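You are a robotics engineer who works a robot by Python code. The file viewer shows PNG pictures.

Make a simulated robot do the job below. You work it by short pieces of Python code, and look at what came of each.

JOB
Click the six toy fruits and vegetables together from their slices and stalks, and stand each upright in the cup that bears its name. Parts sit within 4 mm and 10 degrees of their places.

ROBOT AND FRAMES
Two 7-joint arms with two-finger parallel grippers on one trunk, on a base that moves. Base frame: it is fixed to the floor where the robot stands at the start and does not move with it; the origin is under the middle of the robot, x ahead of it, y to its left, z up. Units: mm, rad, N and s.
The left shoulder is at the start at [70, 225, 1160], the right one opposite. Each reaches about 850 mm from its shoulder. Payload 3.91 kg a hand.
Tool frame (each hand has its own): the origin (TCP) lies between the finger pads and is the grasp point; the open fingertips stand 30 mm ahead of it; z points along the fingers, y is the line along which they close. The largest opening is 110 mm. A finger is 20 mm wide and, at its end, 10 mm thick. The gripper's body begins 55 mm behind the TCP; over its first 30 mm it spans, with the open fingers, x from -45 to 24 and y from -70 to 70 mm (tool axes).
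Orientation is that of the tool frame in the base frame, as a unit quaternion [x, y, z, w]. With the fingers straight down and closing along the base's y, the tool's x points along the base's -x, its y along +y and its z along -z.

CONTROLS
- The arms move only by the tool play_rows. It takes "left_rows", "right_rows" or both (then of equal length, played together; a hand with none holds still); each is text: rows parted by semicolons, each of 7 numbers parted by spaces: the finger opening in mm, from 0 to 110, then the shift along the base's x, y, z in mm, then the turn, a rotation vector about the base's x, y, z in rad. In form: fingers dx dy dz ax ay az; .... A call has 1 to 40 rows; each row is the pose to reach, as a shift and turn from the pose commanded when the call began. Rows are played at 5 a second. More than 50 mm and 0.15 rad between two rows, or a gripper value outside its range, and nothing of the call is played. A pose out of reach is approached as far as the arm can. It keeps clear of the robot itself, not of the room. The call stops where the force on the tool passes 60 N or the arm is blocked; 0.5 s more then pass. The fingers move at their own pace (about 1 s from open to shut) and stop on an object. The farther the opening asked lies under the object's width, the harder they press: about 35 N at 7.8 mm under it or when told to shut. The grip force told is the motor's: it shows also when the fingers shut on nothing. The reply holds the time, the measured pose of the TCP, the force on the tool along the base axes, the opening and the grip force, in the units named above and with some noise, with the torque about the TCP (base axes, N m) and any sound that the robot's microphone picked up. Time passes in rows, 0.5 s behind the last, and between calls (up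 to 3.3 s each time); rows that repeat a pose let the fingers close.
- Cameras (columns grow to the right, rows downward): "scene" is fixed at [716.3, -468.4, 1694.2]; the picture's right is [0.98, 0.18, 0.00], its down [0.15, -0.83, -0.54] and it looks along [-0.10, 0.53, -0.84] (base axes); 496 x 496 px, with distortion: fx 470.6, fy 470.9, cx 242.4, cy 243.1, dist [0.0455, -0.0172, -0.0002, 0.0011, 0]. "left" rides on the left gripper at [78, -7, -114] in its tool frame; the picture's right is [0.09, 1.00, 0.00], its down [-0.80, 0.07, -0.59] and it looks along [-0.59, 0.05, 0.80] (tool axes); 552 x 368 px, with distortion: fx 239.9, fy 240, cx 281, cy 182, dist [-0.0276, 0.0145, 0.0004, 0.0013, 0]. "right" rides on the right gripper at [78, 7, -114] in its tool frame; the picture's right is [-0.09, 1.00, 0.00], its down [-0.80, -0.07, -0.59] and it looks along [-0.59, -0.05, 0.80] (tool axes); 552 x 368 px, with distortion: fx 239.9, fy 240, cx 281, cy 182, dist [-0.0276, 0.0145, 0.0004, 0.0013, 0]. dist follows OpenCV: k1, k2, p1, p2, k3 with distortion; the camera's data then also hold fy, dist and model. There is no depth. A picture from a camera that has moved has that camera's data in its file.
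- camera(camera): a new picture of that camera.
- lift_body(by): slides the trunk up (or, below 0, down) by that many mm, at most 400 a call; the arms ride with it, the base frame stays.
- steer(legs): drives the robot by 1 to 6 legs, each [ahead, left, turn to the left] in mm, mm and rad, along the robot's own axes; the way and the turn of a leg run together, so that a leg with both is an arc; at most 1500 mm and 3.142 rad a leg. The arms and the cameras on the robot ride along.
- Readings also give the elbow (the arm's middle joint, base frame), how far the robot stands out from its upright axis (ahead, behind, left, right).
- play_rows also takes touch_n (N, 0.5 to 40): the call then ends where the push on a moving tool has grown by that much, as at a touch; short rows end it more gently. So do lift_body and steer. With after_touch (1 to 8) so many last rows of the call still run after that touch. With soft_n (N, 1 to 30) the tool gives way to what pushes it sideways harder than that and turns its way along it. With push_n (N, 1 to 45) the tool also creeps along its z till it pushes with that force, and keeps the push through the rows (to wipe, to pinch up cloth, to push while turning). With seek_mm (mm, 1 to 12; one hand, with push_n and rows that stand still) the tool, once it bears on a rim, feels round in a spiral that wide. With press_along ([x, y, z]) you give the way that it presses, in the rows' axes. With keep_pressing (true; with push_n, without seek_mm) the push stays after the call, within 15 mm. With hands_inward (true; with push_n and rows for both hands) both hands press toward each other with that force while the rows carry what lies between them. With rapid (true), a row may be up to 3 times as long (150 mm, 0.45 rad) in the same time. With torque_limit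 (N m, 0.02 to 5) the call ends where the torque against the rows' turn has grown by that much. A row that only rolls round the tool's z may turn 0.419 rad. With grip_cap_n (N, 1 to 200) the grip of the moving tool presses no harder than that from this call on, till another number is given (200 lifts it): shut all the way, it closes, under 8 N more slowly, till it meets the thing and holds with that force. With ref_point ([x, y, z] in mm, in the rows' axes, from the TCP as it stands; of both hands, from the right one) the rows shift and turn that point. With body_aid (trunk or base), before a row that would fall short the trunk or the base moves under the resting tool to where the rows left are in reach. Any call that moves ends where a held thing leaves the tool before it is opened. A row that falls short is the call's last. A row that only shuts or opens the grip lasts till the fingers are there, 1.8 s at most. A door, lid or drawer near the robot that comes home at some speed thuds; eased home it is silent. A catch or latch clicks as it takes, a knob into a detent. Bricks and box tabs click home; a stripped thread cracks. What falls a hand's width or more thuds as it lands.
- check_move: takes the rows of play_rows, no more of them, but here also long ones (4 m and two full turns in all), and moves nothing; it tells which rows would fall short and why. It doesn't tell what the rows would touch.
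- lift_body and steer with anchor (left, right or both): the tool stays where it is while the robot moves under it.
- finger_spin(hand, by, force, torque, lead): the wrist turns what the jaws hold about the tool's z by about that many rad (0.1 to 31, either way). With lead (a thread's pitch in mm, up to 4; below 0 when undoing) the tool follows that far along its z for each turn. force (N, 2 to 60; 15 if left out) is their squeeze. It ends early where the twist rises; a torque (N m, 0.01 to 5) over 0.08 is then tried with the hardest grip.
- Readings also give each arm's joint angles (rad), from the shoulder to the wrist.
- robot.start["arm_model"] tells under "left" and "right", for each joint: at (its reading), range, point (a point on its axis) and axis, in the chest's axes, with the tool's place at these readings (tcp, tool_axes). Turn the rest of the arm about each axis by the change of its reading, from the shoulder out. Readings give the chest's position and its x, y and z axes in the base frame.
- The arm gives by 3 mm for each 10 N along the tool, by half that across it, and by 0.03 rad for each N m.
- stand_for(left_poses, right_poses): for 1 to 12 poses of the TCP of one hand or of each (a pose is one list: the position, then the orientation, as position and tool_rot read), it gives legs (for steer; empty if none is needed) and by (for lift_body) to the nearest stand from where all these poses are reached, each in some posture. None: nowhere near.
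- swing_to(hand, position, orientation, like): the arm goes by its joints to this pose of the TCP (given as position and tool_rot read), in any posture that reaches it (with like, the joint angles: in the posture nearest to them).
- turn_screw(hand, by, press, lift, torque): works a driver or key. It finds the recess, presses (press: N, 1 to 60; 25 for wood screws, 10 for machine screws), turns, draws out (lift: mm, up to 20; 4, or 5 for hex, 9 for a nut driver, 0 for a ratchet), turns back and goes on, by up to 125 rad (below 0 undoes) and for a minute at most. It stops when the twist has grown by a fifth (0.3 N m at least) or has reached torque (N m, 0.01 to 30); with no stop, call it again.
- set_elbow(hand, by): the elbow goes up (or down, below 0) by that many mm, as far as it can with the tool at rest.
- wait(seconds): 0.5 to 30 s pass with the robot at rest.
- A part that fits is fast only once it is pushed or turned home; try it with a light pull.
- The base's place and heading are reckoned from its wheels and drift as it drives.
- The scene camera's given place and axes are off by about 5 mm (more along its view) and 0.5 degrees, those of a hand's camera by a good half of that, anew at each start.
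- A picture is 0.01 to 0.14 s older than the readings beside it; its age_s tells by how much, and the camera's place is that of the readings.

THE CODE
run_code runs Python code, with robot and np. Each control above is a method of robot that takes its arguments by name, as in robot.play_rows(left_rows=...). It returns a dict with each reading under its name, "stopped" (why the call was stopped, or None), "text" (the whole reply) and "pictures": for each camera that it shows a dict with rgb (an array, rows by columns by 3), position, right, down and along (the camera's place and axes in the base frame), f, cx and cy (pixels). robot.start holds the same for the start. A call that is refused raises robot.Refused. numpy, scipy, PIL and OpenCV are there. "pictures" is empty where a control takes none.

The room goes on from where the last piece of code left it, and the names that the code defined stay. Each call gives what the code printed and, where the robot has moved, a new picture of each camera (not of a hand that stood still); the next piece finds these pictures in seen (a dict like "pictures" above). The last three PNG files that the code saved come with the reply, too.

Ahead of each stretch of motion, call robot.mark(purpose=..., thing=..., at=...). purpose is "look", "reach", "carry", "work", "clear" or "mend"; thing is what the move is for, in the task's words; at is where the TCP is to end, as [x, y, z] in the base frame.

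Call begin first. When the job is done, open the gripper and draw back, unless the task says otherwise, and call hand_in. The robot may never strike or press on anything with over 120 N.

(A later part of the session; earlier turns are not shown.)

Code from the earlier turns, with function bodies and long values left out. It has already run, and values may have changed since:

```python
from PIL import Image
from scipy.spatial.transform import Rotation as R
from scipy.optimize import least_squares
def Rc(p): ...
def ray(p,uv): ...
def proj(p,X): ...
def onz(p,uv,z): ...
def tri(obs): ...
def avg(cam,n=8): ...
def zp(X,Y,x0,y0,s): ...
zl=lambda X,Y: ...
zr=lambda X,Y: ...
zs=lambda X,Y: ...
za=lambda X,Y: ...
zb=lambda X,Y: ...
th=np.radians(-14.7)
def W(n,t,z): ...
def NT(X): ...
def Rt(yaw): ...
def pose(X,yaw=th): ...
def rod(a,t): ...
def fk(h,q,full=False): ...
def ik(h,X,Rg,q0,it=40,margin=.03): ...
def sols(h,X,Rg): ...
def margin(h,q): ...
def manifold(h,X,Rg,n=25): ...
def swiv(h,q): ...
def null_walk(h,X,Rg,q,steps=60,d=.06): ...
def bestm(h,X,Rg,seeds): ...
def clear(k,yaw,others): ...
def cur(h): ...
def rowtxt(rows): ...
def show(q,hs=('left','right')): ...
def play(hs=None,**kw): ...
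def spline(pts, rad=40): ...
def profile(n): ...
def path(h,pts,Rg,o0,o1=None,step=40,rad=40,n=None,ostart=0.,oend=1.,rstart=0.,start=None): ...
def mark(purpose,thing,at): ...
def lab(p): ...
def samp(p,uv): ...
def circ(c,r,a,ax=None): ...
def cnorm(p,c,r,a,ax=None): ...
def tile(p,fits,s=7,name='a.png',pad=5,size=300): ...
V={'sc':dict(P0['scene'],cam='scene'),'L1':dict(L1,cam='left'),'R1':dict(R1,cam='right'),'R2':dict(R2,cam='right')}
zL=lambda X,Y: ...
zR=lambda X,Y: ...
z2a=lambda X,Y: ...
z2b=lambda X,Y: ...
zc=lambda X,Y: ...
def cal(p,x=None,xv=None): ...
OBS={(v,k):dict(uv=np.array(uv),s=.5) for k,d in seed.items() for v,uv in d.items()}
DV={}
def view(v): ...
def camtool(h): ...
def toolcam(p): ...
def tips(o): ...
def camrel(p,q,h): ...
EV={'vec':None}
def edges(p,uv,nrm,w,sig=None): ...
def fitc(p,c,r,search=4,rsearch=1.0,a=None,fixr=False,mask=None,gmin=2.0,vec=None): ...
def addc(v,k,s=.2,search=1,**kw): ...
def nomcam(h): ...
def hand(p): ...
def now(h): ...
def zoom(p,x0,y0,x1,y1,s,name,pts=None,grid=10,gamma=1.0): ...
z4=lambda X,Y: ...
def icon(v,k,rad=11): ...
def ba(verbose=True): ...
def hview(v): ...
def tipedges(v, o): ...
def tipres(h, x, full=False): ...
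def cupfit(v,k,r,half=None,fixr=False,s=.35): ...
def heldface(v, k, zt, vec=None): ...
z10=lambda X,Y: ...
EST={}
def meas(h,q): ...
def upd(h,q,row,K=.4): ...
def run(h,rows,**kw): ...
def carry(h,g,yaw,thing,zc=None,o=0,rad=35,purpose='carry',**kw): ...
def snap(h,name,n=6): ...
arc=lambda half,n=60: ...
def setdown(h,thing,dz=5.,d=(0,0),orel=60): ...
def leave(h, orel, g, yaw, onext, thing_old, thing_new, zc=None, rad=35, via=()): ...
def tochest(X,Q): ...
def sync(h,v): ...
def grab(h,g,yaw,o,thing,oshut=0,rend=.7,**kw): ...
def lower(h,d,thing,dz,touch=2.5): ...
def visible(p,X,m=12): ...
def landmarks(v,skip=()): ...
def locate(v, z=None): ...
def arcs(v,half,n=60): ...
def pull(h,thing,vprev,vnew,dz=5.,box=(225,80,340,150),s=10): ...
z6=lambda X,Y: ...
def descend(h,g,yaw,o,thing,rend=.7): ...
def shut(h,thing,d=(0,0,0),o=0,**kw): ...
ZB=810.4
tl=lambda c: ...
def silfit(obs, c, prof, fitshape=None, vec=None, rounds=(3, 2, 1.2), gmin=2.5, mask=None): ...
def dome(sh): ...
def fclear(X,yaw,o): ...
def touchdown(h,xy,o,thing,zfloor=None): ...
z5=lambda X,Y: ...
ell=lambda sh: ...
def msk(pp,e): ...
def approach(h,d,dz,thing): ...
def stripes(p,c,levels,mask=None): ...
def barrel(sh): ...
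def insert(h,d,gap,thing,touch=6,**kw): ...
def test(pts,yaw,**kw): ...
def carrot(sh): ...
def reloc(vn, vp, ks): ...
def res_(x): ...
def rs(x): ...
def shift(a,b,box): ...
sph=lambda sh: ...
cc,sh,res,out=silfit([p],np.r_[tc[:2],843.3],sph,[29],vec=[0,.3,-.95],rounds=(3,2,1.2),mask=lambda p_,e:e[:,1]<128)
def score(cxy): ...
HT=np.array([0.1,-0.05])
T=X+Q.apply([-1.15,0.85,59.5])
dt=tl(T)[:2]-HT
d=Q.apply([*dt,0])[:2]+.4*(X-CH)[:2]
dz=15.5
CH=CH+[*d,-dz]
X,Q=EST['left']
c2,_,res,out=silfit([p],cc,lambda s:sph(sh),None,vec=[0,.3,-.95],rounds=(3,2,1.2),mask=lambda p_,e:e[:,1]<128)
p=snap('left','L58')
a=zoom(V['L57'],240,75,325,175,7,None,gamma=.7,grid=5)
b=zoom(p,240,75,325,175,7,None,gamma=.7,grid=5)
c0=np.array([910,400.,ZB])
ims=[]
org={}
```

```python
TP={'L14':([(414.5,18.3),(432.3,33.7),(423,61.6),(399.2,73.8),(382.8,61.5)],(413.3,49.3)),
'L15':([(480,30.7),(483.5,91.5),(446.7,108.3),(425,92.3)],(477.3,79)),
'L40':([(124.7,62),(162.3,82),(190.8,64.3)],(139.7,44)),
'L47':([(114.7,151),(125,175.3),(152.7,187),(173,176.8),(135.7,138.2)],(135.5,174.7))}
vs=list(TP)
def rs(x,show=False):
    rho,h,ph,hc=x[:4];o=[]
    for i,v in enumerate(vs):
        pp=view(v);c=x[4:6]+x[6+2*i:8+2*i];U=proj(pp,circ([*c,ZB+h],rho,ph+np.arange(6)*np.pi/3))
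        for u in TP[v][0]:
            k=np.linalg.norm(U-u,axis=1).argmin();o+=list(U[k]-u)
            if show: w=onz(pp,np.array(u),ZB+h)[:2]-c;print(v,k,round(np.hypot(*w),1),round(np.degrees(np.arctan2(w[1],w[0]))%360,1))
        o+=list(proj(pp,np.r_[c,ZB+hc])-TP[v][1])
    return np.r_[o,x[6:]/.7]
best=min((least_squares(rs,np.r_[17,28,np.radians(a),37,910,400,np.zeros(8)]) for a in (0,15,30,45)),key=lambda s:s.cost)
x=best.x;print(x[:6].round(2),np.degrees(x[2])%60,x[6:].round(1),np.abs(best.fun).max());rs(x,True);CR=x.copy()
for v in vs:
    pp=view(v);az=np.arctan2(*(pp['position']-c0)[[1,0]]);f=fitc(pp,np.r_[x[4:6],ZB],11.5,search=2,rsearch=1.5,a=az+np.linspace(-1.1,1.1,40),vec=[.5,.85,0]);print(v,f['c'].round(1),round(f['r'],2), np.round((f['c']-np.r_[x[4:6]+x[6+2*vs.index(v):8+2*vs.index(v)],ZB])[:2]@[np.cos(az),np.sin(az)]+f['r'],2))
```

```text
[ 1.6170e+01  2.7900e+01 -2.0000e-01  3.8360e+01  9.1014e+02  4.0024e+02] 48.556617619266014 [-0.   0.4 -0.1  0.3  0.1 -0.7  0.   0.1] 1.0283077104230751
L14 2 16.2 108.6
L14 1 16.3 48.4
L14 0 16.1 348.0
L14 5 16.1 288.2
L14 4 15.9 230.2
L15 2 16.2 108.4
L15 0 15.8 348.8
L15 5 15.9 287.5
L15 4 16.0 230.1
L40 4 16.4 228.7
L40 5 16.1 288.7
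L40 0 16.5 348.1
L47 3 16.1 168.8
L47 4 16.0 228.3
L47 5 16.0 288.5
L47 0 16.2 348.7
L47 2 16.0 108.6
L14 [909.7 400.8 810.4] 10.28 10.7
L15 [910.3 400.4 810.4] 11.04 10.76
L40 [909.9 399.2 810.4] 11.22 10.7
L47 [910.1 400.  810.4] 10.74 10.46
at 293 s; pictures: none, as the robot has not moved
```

```python
setdown('left','melon',dz=5.,d=(0.5,0))
X=EST['left'][0];mark('clear','melon',X)
run('left',[[46,0,0,0,0,0,0]]);X=EST['left'][0]
YK=th+np.radians(-56.8)
g=np.r_[910.1,400.2,893.]
rows=path('left',[np.r_[X[:2],945],np.r_[810,322,940],np.r_[g[:2]-[10,8],908],g],Rt(YK),46,rad=25,start=EST['left'],step=36)
mark('reach','pineapple crown',g);q=run('left',rows)
p=snap('left','L60');fits={};landmarks('L60');locate('L60');sync('left','L60');p=view('L60');X,Q=EST['left']
f=fitc(p,np.r_[g[:2],ZB],10.7,search=5,rsearch=0,a=arcs('L60',1.2),vec=[.5,.85,0],fixr=True);print(f['c'],f['r'],f['res'],tl(f['c']))
tips=lambda c,ph=CR[2]:np.vstack([circ(np.r_[c[:2],c[2]+CR[1]],CR[0],ph+np.arange(6)*np.pi/3),np.r_[c[:2],c[2]+CR[3]]])
zoom(p,245,90,320,160,12,'a.png',gamma=.7,grid=5,pts=np.vstack([proj(p,circ(f['c'],f['r'],np.linspace(0,6.28,30))),proj(p,tips(f['c']))]))
```

```text
left t 293.7 pos [717.5, 248.5, 905.5] yaw -59.8 tilt [ 0.002 -0.001] F [0.4, 0.3, 1.5] T [0.01, 0.02, 0.0] open 14.3 grip 13.0 q [1.963, 0.529, -2.032, 2.014, -1.197, 0.192, 1.977]
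   stopped: None | chest z 1173.2 | ["left joints allow a turn about the tool's z of: [5.061, -1.047]"]
   est [717.7 248.6 904.8] innov [ 0.7 -1.1  0.1] tilt [ 0.0015 -0.0008]
left t 294.4 pos [716.1, 249.8, 904.7] yaw -59.8 tilt [0. 0.] F [-0.4, -0.6, 0.3] T [-0.01, -0.01, 0.0] open 46.4 grip 0.0 q [1.963, 0.527, -2.032, 2.016, -1.197, 0.19, 1.979]
   stopped: None | chest z 1173.2 | ["left joints allow a turn about the tool's z of: [5.061, -1.047]"]
   est [717.3 248.6 904.3] innov [-1.1 -0.1 -1.2] tilt [ 0.0012 -0.0002]
left t 297.6 pos [910.7, 399.3, 894.1] yaw -56.9 tilt [-0.001 -0.002] F [0.8, -0.4, 0.0] T [0.02, 0.02, 0.02] open 46.4 grip 0.1 q [1.948, 0.686, -2.253, 1.401, -1.182, 0.356, 1.272]
   stopped: None | chest z 1173.2 | ["left joints allow a turn about the tool's z of: [4.363, -1.745]"]
   est [910.2 399.7 893.6] innov [ 0.3 -1.2  1.6] tilt [ 0.     -0.0008]
L60 i_pine [778.  271.5 815.8] [ 0.6 -1.2]
locate L60 ['i_pine'] [-0.29  0.9  -0.21 -0.74 -0.42 -0.54] res [-0.1  0.2] [910.19 398.95 894.4 ]
[909.8790326 400.155063  810.4      ] 10.7 0.11617801812846243 [ 1.37226748  0.16151256 83.99794781]
at 298 s; pictures: scene, left, a.png
```

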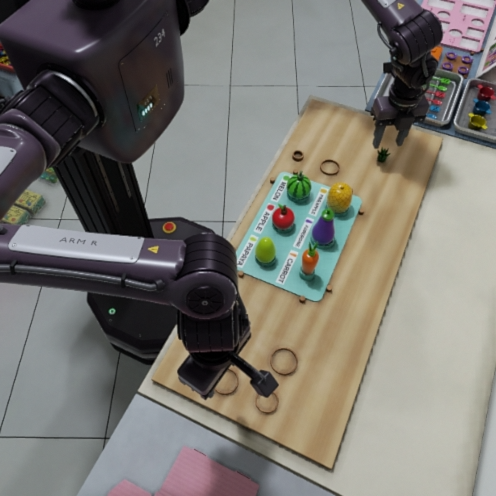

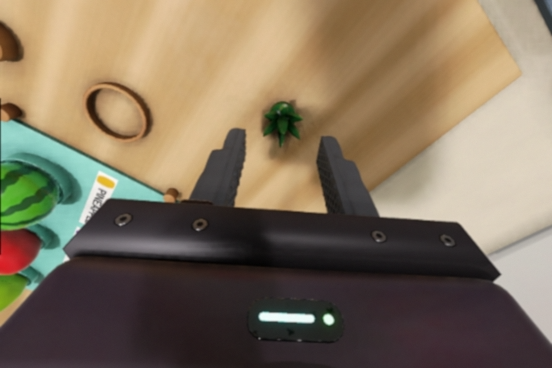

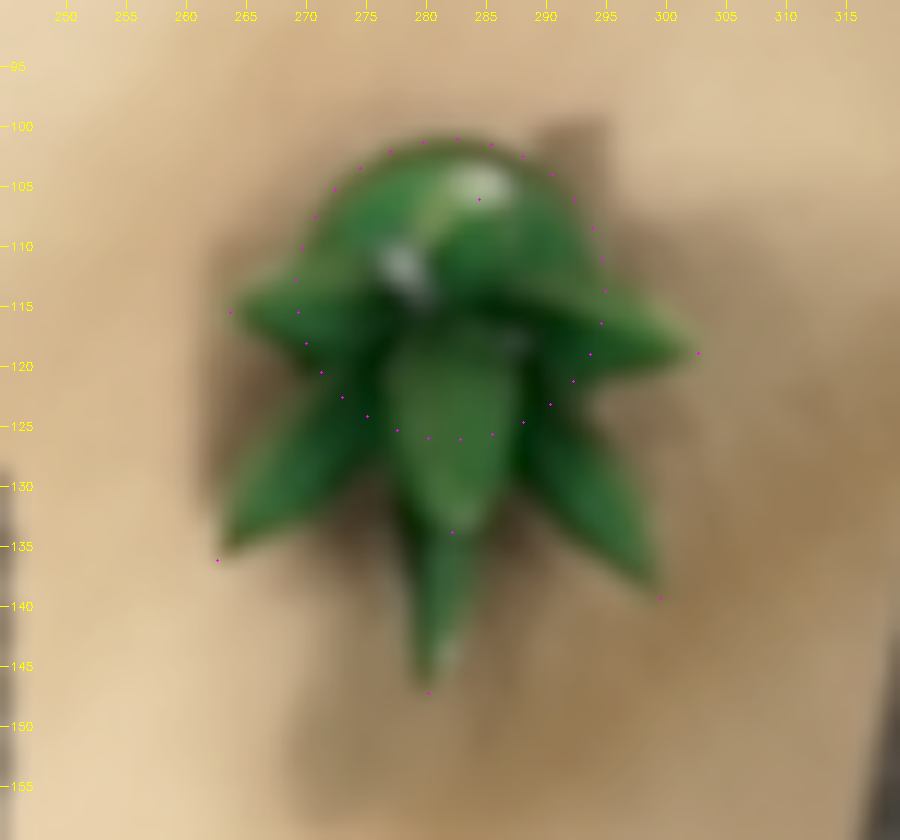

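```python
g2=np.r_[909.9,400.0,846.]
q=descend('left',g2,YK,46,'pineapple crown')
p=snap('left','L61');X,Q=EST['left']
f=fitc(p,np.r_[g2[:2],ZB],10.7,search=5,rsearch=0,a=np.r_[arcs('L61',.4,20)-.85,arcs('L61',.4,20)+.85],vec=[.5,.85,0],fixr=True);print(f['c'],f['r'],f['res'],tl(f['c']))
zoom(p,240,115,325,195,11,'a.png',gamma=.65,grid=5,pts=np.vstack([proj(p,circ(f['c'],f['r'],np.linspace(0,6.28,30))),proj(p,tips(f['c']))]))
```

```text
aim [909.9 400.  846. ]
left t 298.6 pos [908.5, 401.0, 845.4] yaw -56.9 tilt [-0.001 -0.002] F [-1.4, -1.0, 0.5] T [0.01, -0.01, -0.02] open 46.4 grip 0.1 q [1.812, 0.695, -2.197, 1.36, -1.141, 0.276, 1.251]
   stopped: None | chest z 1171.4 | ["left joints allow a turn about the tool's z of: [4.363, -1.92]"]
   est [909.7 400.1 845.6] innov [-0.4  0.1 -0.9] tilt [-0.0004 -0.0003]
[910.17182348 399.24197796 810.4       ] 10.7 0.12381986966154403 [-0.90789303  0.17600551 35.23472982]
at 299 s; pictures: scene, left, a.png
```

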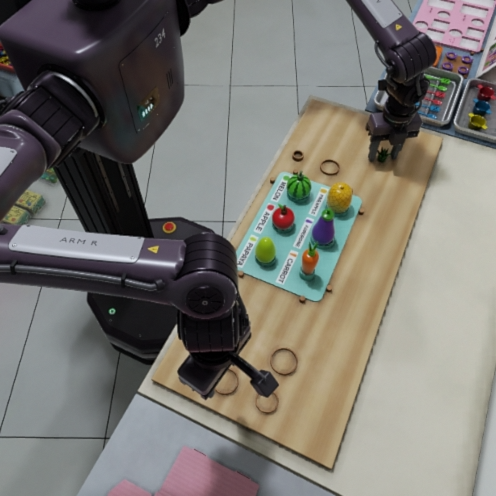

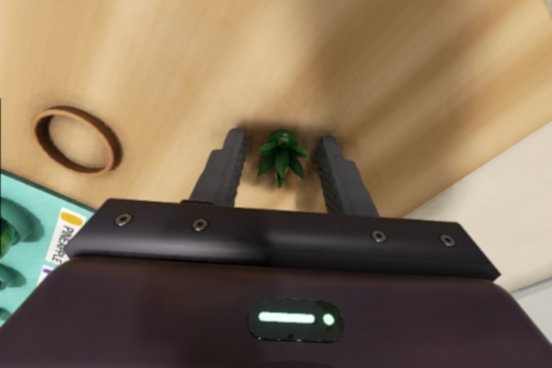

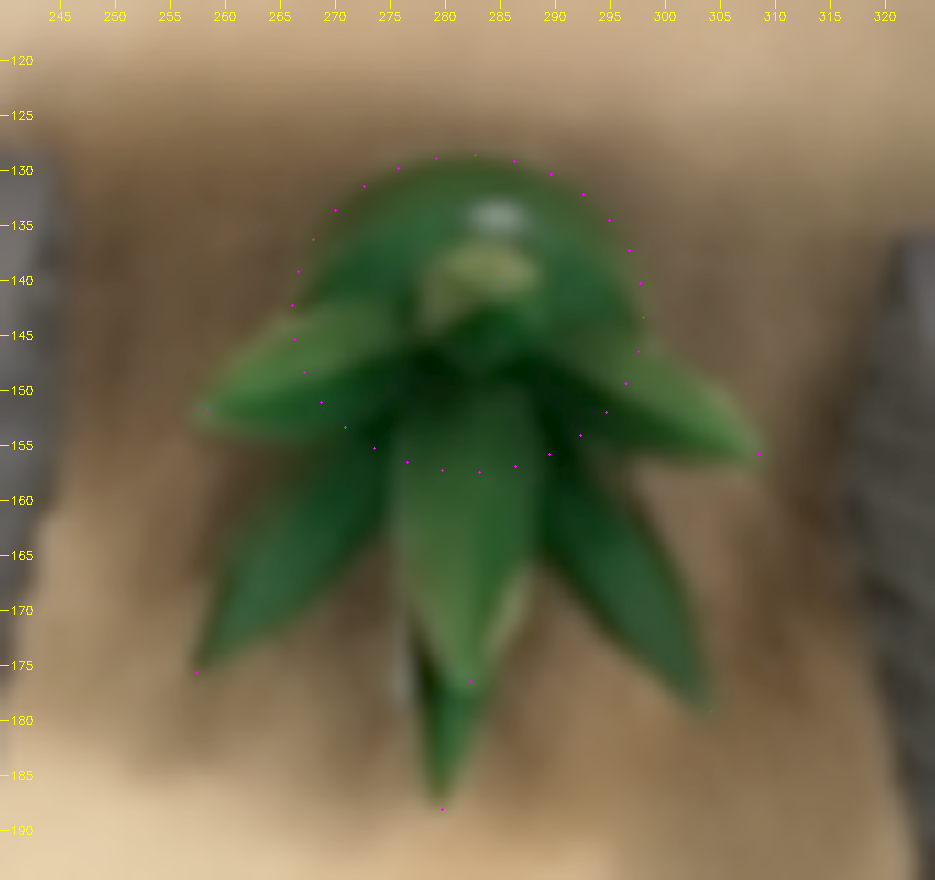

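```python
d=Q.apply([-0.8,0.15,0]);d[2]=0
mark('reach','pineapple crown',X+d)
q=run('left',[[36,*d,0,0,0],[0,*d,0,0,0]],grip_cap_n=15)
p=snap('left','L62');X,Q=EST['left']
f=fitc(p,np.r_[X[:2],ZB],10.7,search=3,rsearch=0,a=arcs('L62',1.1),vec=[.5,.85,0],fixr=True);print(f['c'],f['r'],f['res'],tl(f['c']))
zoom(p,240,115,325,195,11,'a.png',gamma=.6,grid=5,pts=np.vstack([proj(p,circ(f['c'],f['r'],np.linspace(0,6.28,30))),proj(p,tips(f['c']))]))
ims=[]
for v in ('R50','R51','R57','L53'):
    pp=view(v);c=np.array([811.5,224.8,893.]);uv=proj(pp,c);x0,y0=int(uv[0])-15,int(uv[1])-15;x0=max(x0,0);ims.append(zoom(pp,x0,y0,x0+30,y0+30,12,None,gamma=.8,grid=5,pts=proj(pp,c+np.outer([-4,-2,0,2,4,6],[0,0,1]))))
Image.fromarray(np.hstack(ims)).save('b.png')
```

```text
left t 301.0 pos [908.8, 400.6, 846.8] yaw -56.9 tilt [-0.003  0.002] F [0.3, 0.2, 1.4] T [0.02, -0.05, -0.03] open 27.6 grip 13.8 q [1.813, 0.693, -2.197, 1.358, -1.147, 0.278, 1.251]
   stopped: None | chest z 1171.5 | ["left joints allow a turn about the tool's z of: [4.363, -1.92]"]
   est [909.9 399.6 845.8] innov [-0.6  0.7  0.5] tilt [-0.0017  0.0008]
[909.67525452 399.26041301 810.4       ] 10.7 0.07529523470453939 [-0.33201977 -0.2899743  35.42022016]
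at 301 s; pictures: scene, left, a.png, b.png
```

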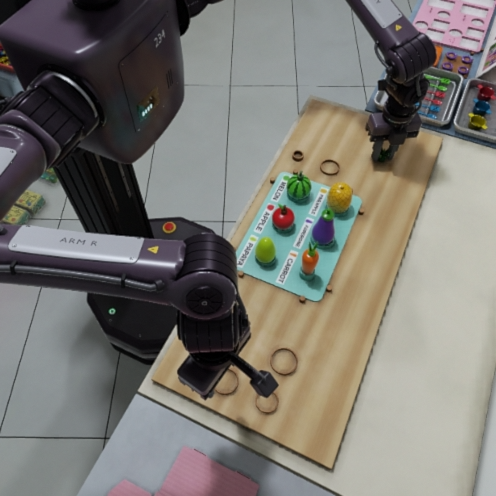

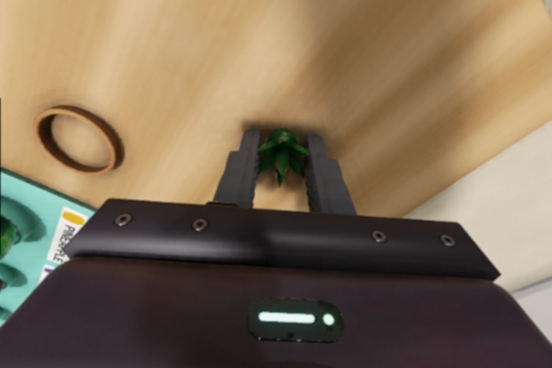

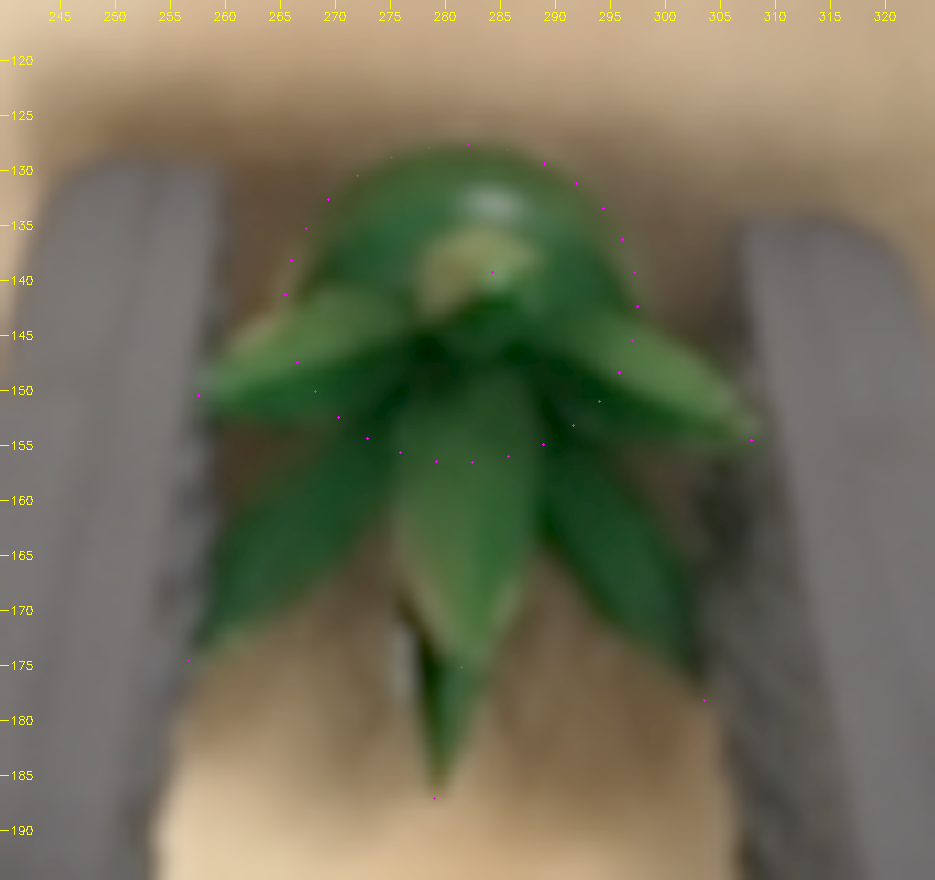

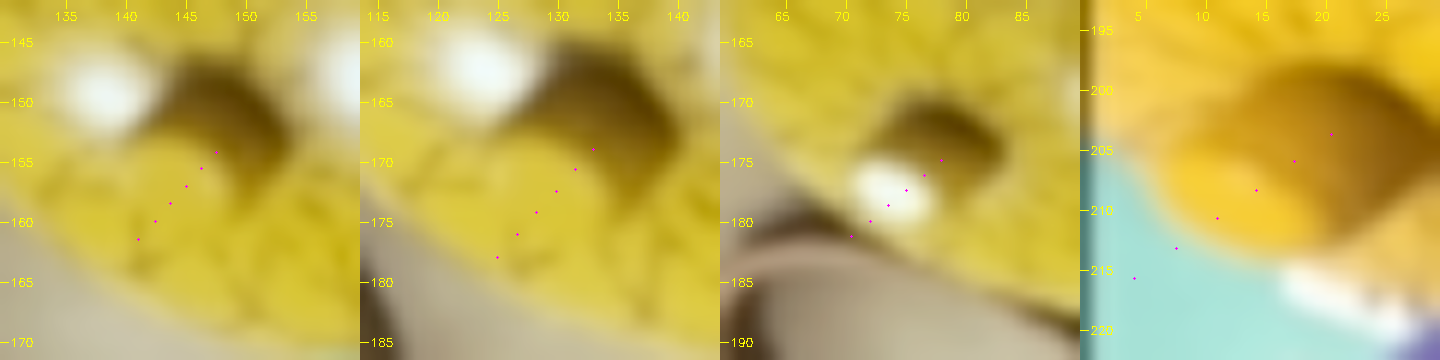

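```python
PO=[(view('R50'),np.array([143.7,157.2])),(view('R51'),np.array([129,172.3])),(view('R57'),np.array([73.7,177.3])),(view('L53'),np.array([12.8,209.6]))]
T,r_=tri(PO);print(T,r_)
HT=np.array([-0.2,-0.1]);HB=35.4
tc=np.r_[(T[:2]+[811.5,224.8])/2,T[2]-7]
g=np.r_[tc[:2]-Rt(YK).apply([*HT,0])[:2],tc[2]+HB+29];CH=g.copy()
X=EST['left'][0]
rows=path('left',[np.r_[X[:2],905],np.r_[855,302,958],np.r_[g[:2]+[5,9],959],g],Rt(YK),0,rad=35,start=EST['left'],step=34)
t=robot.check_move(left_rows=rowtxt(rows))['text'];print(t[-300:])
if 'every row' in t and abs(T[2]-894.5)<3:
    mark('carry','pineapple crown',g);q=run('left',rows)
    snap('left','L63');fits={};landmarks('L63');locate('L63');print(EST['left'][0]);
    p=view('L63');X,Q=hview('L63');cb=X+Q.apply([*HT,HB])
    zoom(p,240,85,325,195,9,'a.png',pts=np.vstack([proj(p,circ(T,3.5,np.linspace(0,6.28,14))),proj(p,circ(cb,10.7,np.linspace(0,6.28,30))),proj(p,tips(cb))]),gamma=.7,grid=5)
```

```text
[812.00221433 224.79263033 893.90922907] [array([ 0.3, -0.1]), array([-0.4,  0.3]), array([0.2, 0.3]), array([1. , 0.1])]
every row is in reach
left t 304.1 pos [812.4, 223.8, 952.2] yaw -56.7 tilt [ 0.    -0.003] F [0.0, -0.4, -0.2] T [-0.01, -0.03, -0.02] open 27.5 grip 12.7 q [2.011, 0.405, -2.039, 1.618, -1.262, 0.387, 1.765]
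   stopped: None | chest z 1172.6 | ["left joints allow a turn about the tool's z of: [5.061, -1.222]"]
   est [812.2 224.4 951.4] innov [ 1.  -1.6  0.2] tilt [-0.0001 -0.0008]
L63 i_apple [660.1 199.9 815.4] [ 0.2 -0.8]
L63 i_pap [637.1 106.9 815.4] [ 2.6 -0.7]
L63 i_pine [776.9 270.5 815.8] [-0.1 -1.4]
L63 i_aub [751.8 176.6 816.2] [ 0.3 -1.2]
L63 d3 [596.5  68.3 820.7] 5.87 0.07 90
L63 d7 [839.  280.1 821.1] 5.62 0.09 82
locate L63 ['i_apple', 'i_pap', 'i_pine', 'i_aub', 'd3', 'd7'] [ 0.03  1.21 -0.39 -0.88 -1.35  2.42] res [ 0.4  0.  -6.6  0.1  0.2  0.1 -0.2  0.5  0.8 -0.7  0.3  0.2] [812.4  223.54 952.5 ]
[812.19504246 224.36416389 951.39995558]
at 304 s; pictures: scene, left, a.png
```

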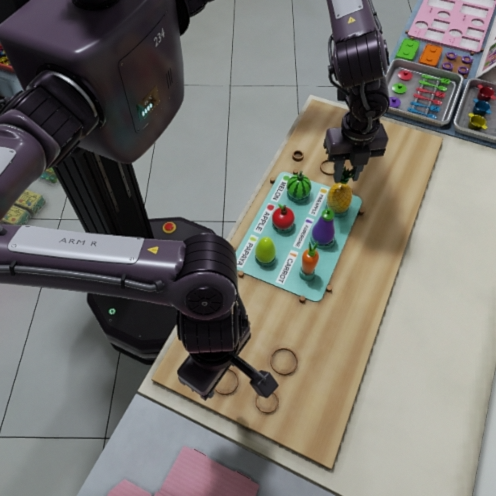

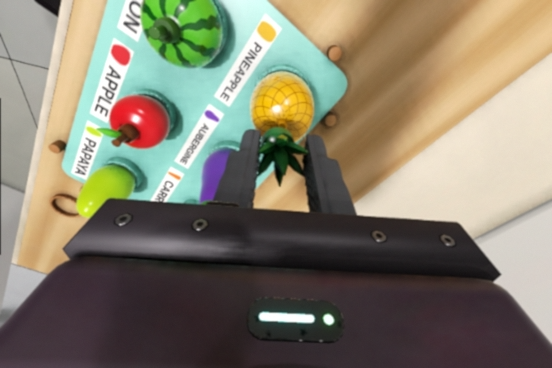

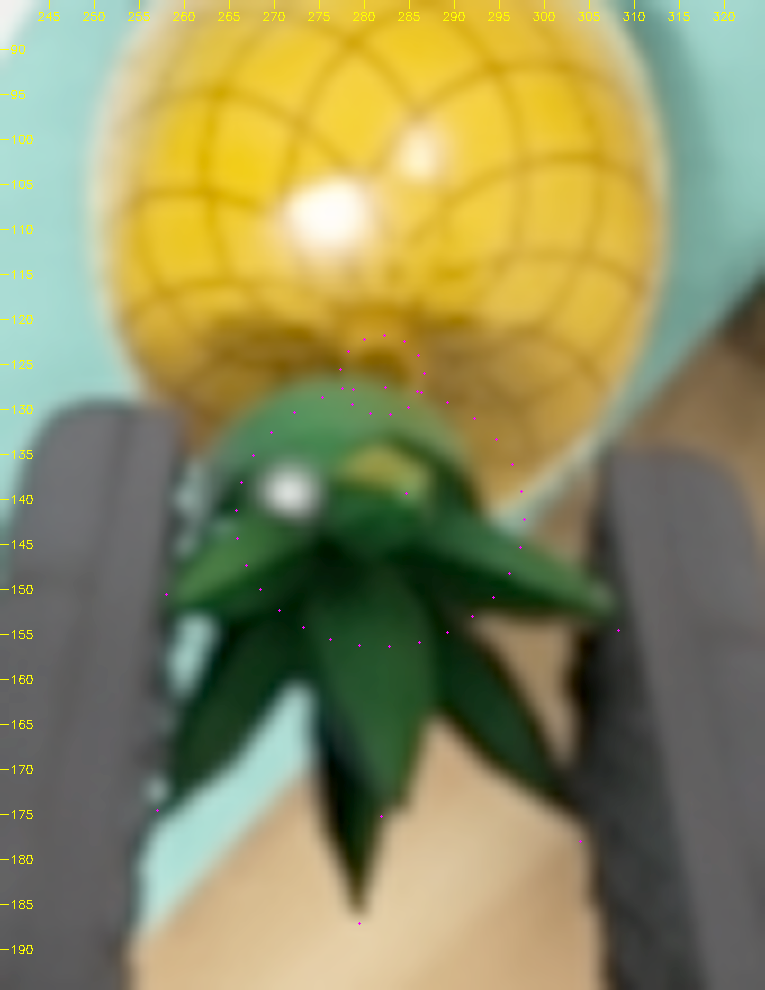

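```python
snap('left','L64',n=8);DV['L64']=DV['L63'].copy()
a=zoom(V['L63'],250,115,315,195,11,None,gamma=.65,grid=5);b=zoom(V['L64'],250,115,315,195,11,None,gamma=.65,grid=5);Image.fromarray(np.hstack([a,b])).save('a.png')
print(shift('L63','L64',(262,122,305,150)))
```

```text
(array([0.01, 0.03]), np.float32(0.9992))
at 304 s; pictures: a.png
```

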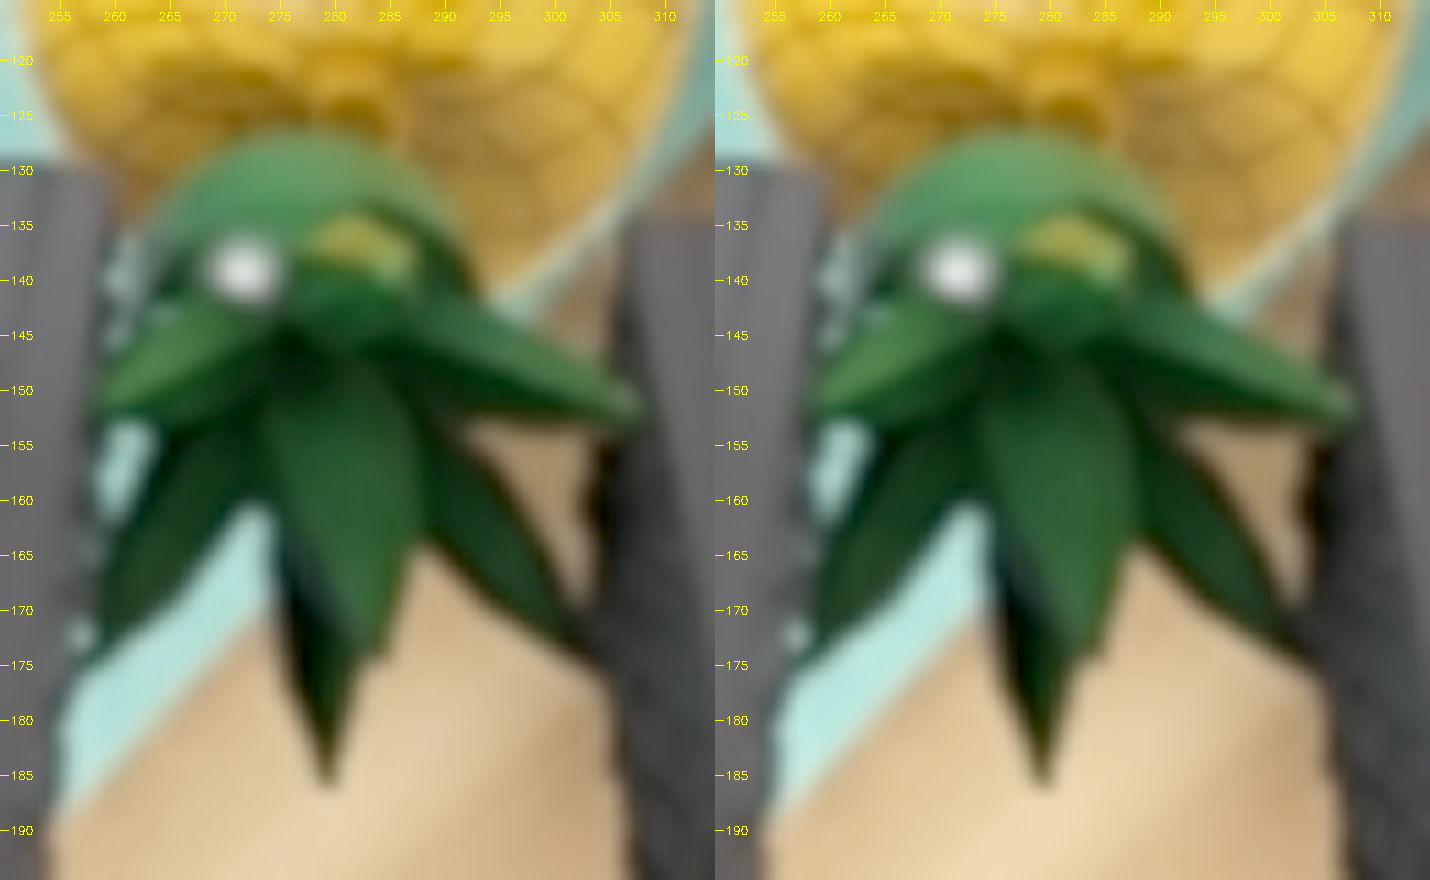

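```python
OBS.pop(('L63','i_pap'),None);locate('L63');sync('left','L63');p=view('L63');X,Q=EST['left']
ph0=CR[2]
def crownfit(p,X,Q,tipuv,cen,x0=None,arc=1.25):
    # pose of the crown in the tool frame: base centre (x,y,z), small rotations
    aa=np.radians([0,60,120,180,240,300]);M=np.vstack([np.c_[CR[0]*np.cos(aa),CR[0]*np.sin(aa),-np.full(6,CR[1])],[0,0,-CR[3]]])
    x=np.array([0,-3,HB,-.1,0,0]) if x0 is None else np.array(x0,float);b=np.linspace(-arc,arc,50)
    W=lambda x,P:X+Q.apply(R.from_rotvec(x[3:]).apply(P)+x[:3])
    for w in (2.5,1.5,1.):
        uv=proj(p,W(x,np.c_[10.7*np.cos(b),10.7*np.sin(b),0*b]));t=np.gradient(uv,axis=0);N=np.c_[t[:,1],-t[:,0]];N/=np.linalg.norm(N,axis=1)[:,None]
        if N[25,1]>0:N=-N
        EV['vec']=[0,.7,.7];e,g_=edges(p,uv,N,w);EV['vec']=None;ok=g_>2
        def f(x):
            U=proj(p,W(x,M));uv=proj(p,W(x,np.c_[10.7*np.cos(b),10.7*np.sin(b),0*b]))
            zt=(R.from_rotvec(x[3:]).apply(M[:6].mean(0))+x[:3])[2]
            return np.r_[np.concatenate([(U[k]-u)/.6 for k,u in tipuv.items()]),(U[6]-cen)/.5,((uv-e)*N).sum(1)[ok]/.9,(zt-(HB-CR[1]))/.8,x[4]/.04]
        s=least_squares(f,x,loss='soft_l1',x_scale=[1,1,1,.03,.03,.03]);x=s.x
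    print('base',x[:3].round(2),'rot deg',np.degrees(x[3:]).round(1),'res',s.fun[:2*len(tipuv)+2].round(1))
    return x,np.vstack([proj(p,W(x,M)),e[ok]])
xc,pts=crownfit(p,X,Q,{5:(257.8,151.3),1:(308,152.3),4:(256.8,175.8),2:(303.8,176.2),3:(279.3,186.6)},(283.9,174.8),x0=[0.5,-3,HB,.1,0,0])
print('peg',tl(T).round(2));T2,r_=tri(PO+[(p,np.array([281.7,127.0]))]*2);print(T2,r_,tl(T2))
zoom(p,250,110,315,195,12,'a.png',gamma=.65,grid=5,pts=np.vstack([pts,proj(p,circ(T2,3.0,np.linspace(0,6.28,16))),proj(p,circ(T2-[0,0,7],3.9,np.linspace(0,6.28,16)))]));print(CH,X)
```

```text
locate L63 ['i_apple', 'i_pine', 'i_aub', 'd3', 'd7'] [-0.05  1.17 -0.23 -0.66 -0.86  2.27] res [-0.1 -0.1  0.2  0.1 -0.5  0.6  0.  -0.7  0.4  0.3] [812.4  223.5  952.33]
base [ 0.51 -3.62 34.88] rot deg [ 7.   0.4 -0.1] res [-0.1  0.1 -0.3  0.2 -0.1 -0.3 -0.5 -0.6 -0.  -0.1  0.6  0. ]
peg [ 1.43  0.   58.42]
[812.00551348 224.52064143 894.09072522] [array([ 0.5, -0.1]), array([-0.2,  0.3]), array([0.2, 0.2]), array([0.8, 0.6]), array([ 0.2, -0.2]), array([ 0.2, -0.2])] [ 1.17375051 -0.08033119 58.23569472]
[811.7824786  225.01771036 951.30922907] [812.40430316 223.49951098 952.32798599]
at 304 s; pictures: a.png
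```

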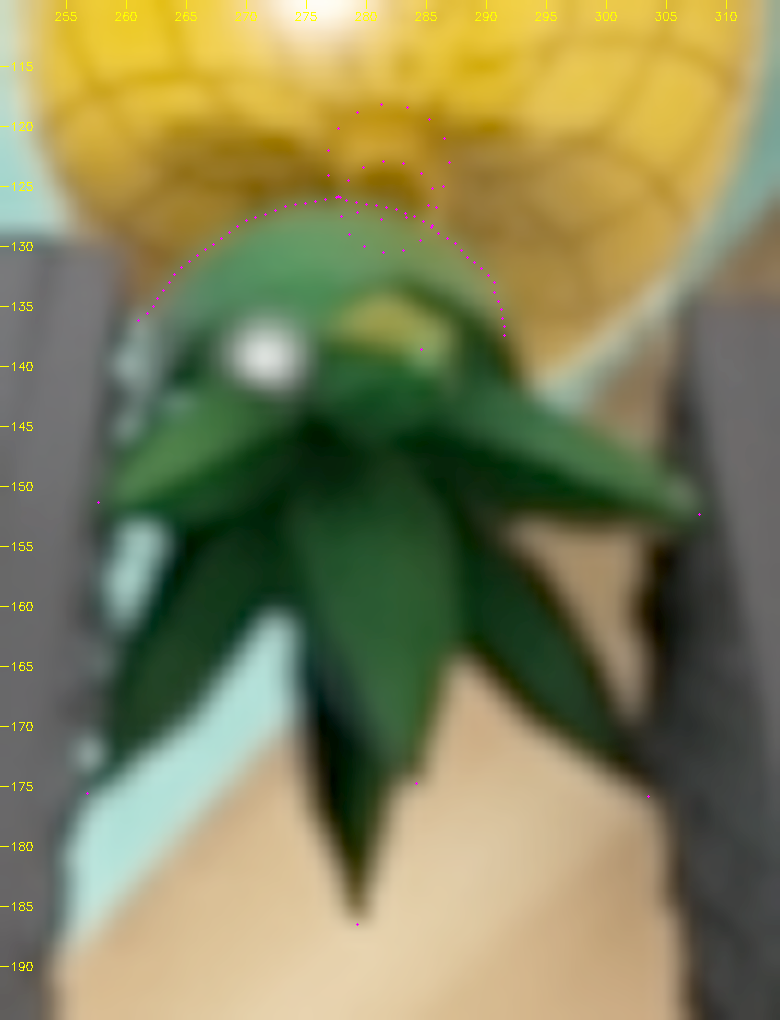

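```python
T=T2.copy()
Qn=Rt(YK)*R.from_rotvec([xc[3],xc[4]*.5,0]).inv()
Xn=T+[0,0,6.]-Qn.apply(xc[:3])
dX=Xn-X+np.r_[.4*(X-CH)[:2],0];rv=(Qn*Q.inv()).as_rotvec();print(dX,rv)
rows=[[0,*(dX[:2]*s),dX[2]*s2,*(rv*s)] for s,s2 in ((.3,.15),(.7,.45),(1,.8),(1,1))]
t=robot.check_move(left_rows=rowtxt(rows))['text'];print(t[-200:])
if 'every row' in t:
    CH=CH+dX;mark('carry','pineapple crown',Xn);q=run('left',rows)
    snap('left','L65');fits={};landmarks('L65',skip=('i_pap',));reloc('L65','L63',['i_apple','i_pine','i_aub','d3','d7']);sync('left','L65')
    p=view('L65');X,Q=EST['left'];print(Q.apply([0,0,1]),CH,X)
    aa=np.radians([0,60,120,180,240,300]);M=np.vstack([np.c_[CR[0]*np.cos(aa),CR[0]*np.sin(aa),-np.full(6,CR[1])],[0,0,-CR[3]],circ([0,0,0],10.7,np.linspace(-1.5,1.5,20))])
    zoom(p,250,100,315,195,11,'a.png',gamma=.65,grid=5,pts=proj(p,X+Q.apply(R.from_rotvec(xc[3:]).apply(M)+xc[:3])))
    print('base world',X+Q.apply(xc[:3]),'peg',T,shift('L63','L65',(262,128,305,170)))
```

```text
[ -0.67206057  -0.18393326 -17.17089731] [ 0.03708279 -0.11676046  0.00245796]
every row is in reach
left t 305.2 pos [811.5, 224.9, 934.1] yaw -56.8 tilt [0.116 0.035] F [0.4, -0.2, -0.9] T [0.06, 0.0, 0.01] open 27.5 grip 13.0 q [2.007, 0.389, -2.072, 1.698, -1.225, 0.236, 1.85]
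   stopped: None | chest z 1174.1 | ["left joints allow a turn about the tool's z of: [5.061, -1.222]"]
   est [811.9 223.9 934.5] innov [ 0.3  1.5 -1.6] tilt [0.1167 0.0356]
L65 i_apple [659.8 196.8 815.4] [-0.1  2.9]
L65 i_pine [777.4 268.  815.8] [-0.6  2.1]
L65 d7 [840.  277.6 821.1] 5.75 0.11 90
reloc ['i_apple', 'i_pine', 'd7'] [ 0.36 -1.57 -0.2   0.3  -0.69  2.18] [-0.   -0.11 -0.01  0.11  0.02 -0.01] [811.64 225.36 933.76]
[ 0.11724168  0.03614487 -0.99244543] [811.11041803 224.83377711 934.13833175] [811.64450994 225.36315647 933.7622183 ]
base world [812.16486009 225.97740116 898.69611478] peg [812.00551348 224.52064143 894.09072522] (array([0.79, 0.01]), np.float32(0.9561))
at 305 s; pictures: scene, left, a.png
```

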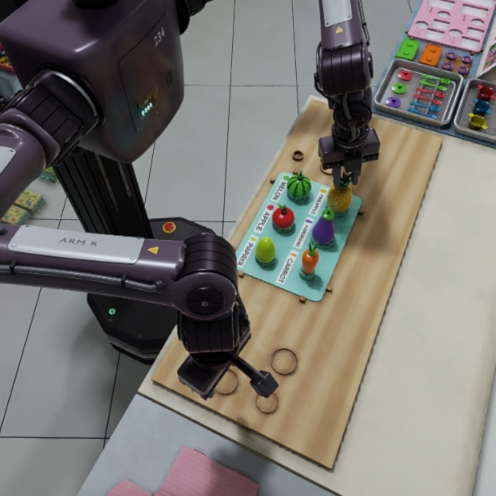

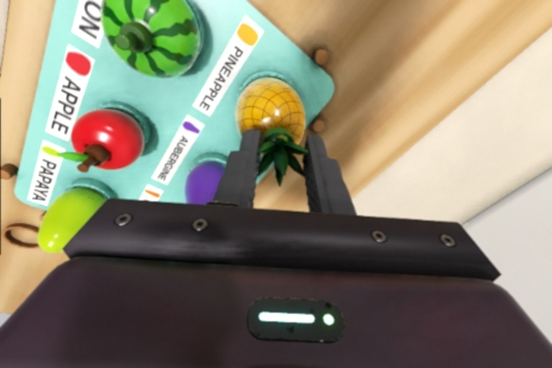

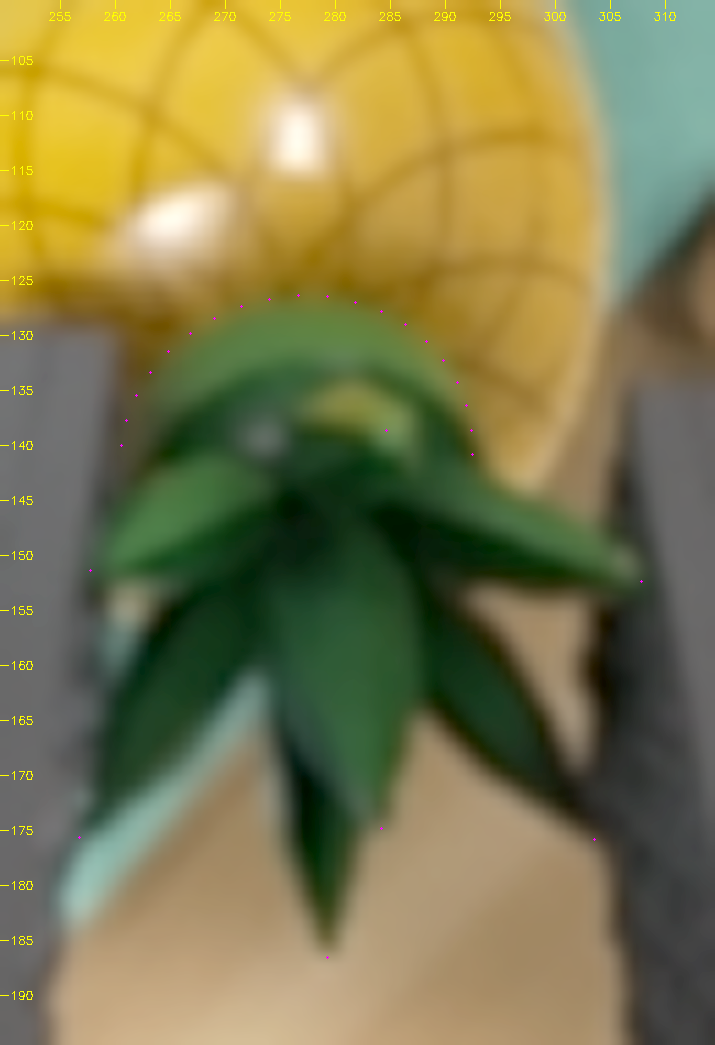

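```python
res=[]
for v in ('L63','L64','L65'):
    pp=view(v);Xh,Qh=hview(v);cb=Xh+Qh.apply(xc[:3]);ax=Qh.apply(R.from_rotvec(xc[3:]).apply([0,0,1]))
    for vec,lo,hi in (([.8,.4,.4],-1.0,1.5),([0,1,0],-1.1,1.3),([0,0,1],-1.0,1.3)):
        x=xc[:2].copy();b=np.linspace(lo,hi,50);P=R.from_rotvec(xc[3:]).apply(np.c_[10.6*np.cos(b),10.6*np.sin(b),0*b])
        W=lambda x:proj(pp,Xh+Qh.apply(P+[*x,xc[2]]))
        for w in (2,1.3,1.):
            uv=W(x);t=np.gradient(uv,axis=0);N=np.c_[t[:,1],-t[:,0]];N/=np.linalg.norm(N,axis=1)[:,None]
            if N[20,1]>0:N=-N
            EV['vec']=vec;e,g_=edges(pp,uv,N,w);EV['vec']=None;ok=g_>1.5
            s=least_squares(lambda x:((W(x)-e)*N).sum(1)[ok],x,loss='cauchy',f_scale=.3);x=s.x
        print(v,vec,x.round(2),ok.sum(),np.median(np.abs(s.fun)).round(2));res.append(x)
print(np.median(res,0))
```

```text
L63 [0.8, 0.4, 0.4] [-0.25 -4.  ] 36 0.29
L63 [0, 1, 0] [ 0.57 -3.49] 50 0.14
L63 [0, 0, 1] [ 0.81 -3.55] 43 0.21
L64 [0.8, 0.4, 0.4] [-0.21 -3.74] 36 0.39
L64 [0, 1, 0] [ 0.56 -3.63] 50 0.13
L64 [0, 0, 1] [ 0.78 -3.39] 41 0.15
L65 [0.8, 0.4, 0.4] [ 0.53 -3.43] 37 0.27
L65 [0, 1, 0] [ 0.45 -3.47] 50 0.07
L65 [0, 0, 1] [ 1.05 -3.04] 40 0.2
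[ 0.55637454 -3.49290373]
at 305 s; pictures: none, as the robot has not moved
```

```python
bw=X+Q.apply([0.5,-3.4,xc[2]]);d=(T-bw)[:2]+.15*(X-CH)[:2];print(d)
q=insert('left',d,11.6,'pineapple crown',touch=5)
p=snap('left','L66');a=zoom(V['L65'],230,75,320,195,7,None,gamma=.7,grid=5);b=zoom(p,230,75,320,195,7,None,gamma=.7,grid=5);Image.fromarray(np.hstack([a,b])).save('a.png')
```

```text
[-0.28870235 -1.43678445]
left t 307.1 pos [811.5, 225.7, 924.2] yaw -56.8 tilt [0.116 0.035] F [-1.7, 0.1, 2.2] T [0.07, 0.06, 0.03] open 27.5 grip 13.2 q [1.983, 0.384, -2.077, 1.691, -1.215, 0.218, 1.85]
   stopped: stopped in row 7 (left hand): the force on the tool changed by as much as was asked; the commanded pose now lies on the row's line, as far along as the tool got | chest z 1174.6 | ["left joints allow a turn about the tool's z of: [5.061, -1.222]", 'heard: snap', "stopped in row 7 (left hand): the force on the tool changed by as much as was asked; the commanded pose now lies on the row's line, as far along as the tool got"]
   est [811.8 224.2 923.8] innov [1.  0.7 7.6] tilt [0.1167 0.0358]
gap left 1.6 SNAP
at 307 s; pictures: scene, left, a.png
```

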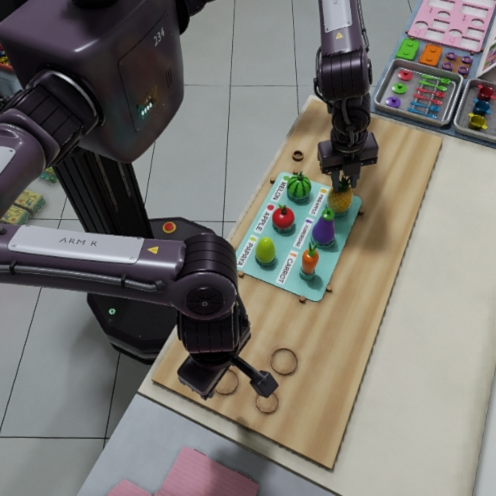

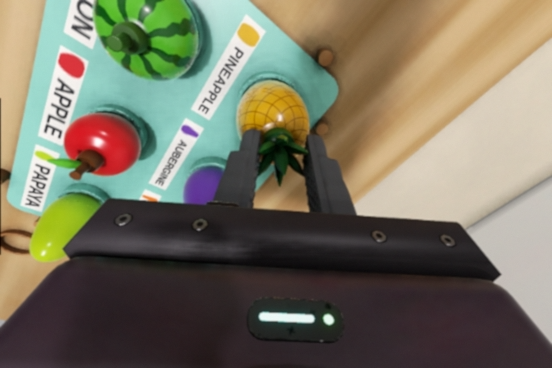

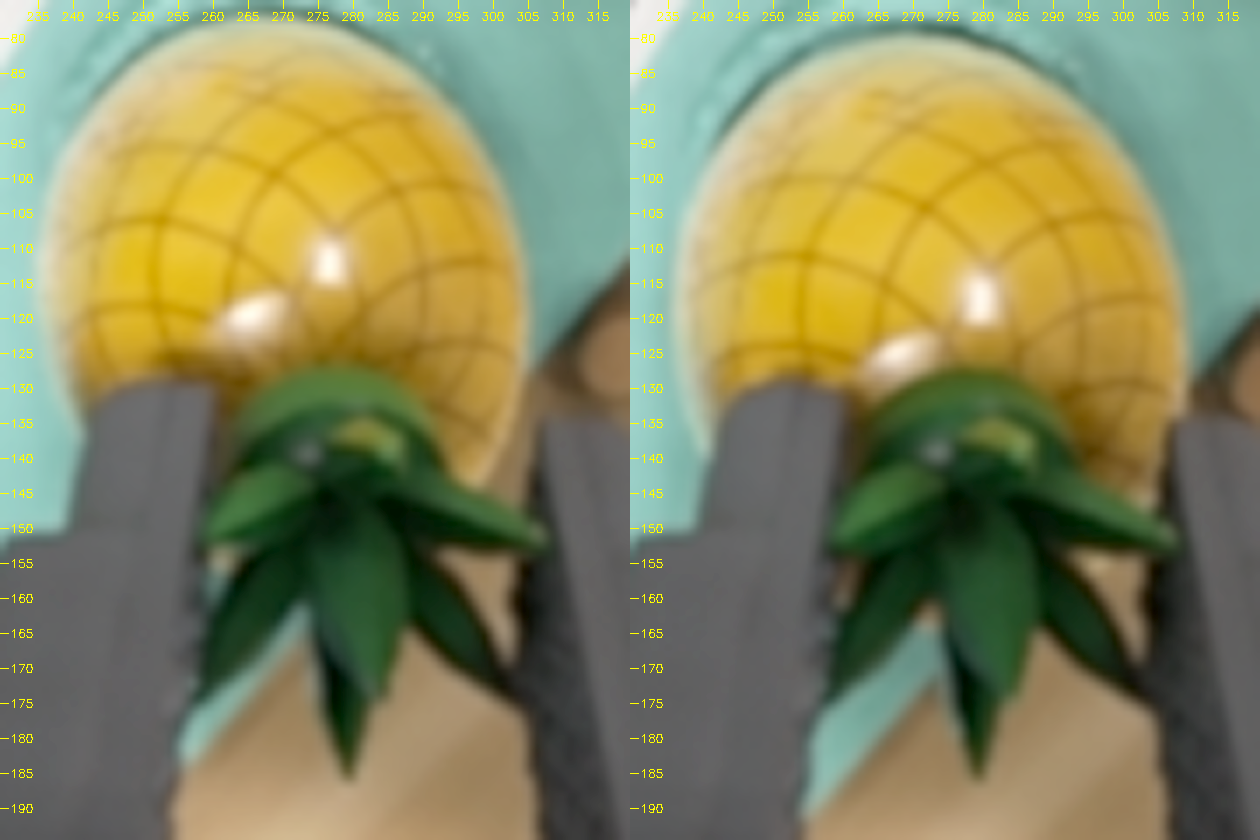

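```python
q=pull('left','pineapple crown','L66','L67',box=(222,62,325,145),s=7)
print('pineapple shift, scale',shift('L66','L67',(245,84,300,124)))
```

```text
left t 307.7 pos [811.0, 224.8, 927.9] yaw -56.8 tilt [0.118 0.033] F [-0.5, -0.4, -1.0] T [0.0, -0.02, 0.0] open 27.5 grip 12.7 q [1.991, 0.389, -2.072, 1.695, -1.22, 0.222, 1.85]
   stopped: None | chest z 1174.6 | ["left joints allow a turn about the tool's z of: [5.061, -1.222]"]
   est [811.7 224.2 928.4] innov [-0.1  0.1 -1. ] tilt [0.1168 0.0349]
pineapple shift, scale (array([ 0.05, -0.16]), np.float32(1.0228))
at 308 s; pictures: scene, left, a.png
```

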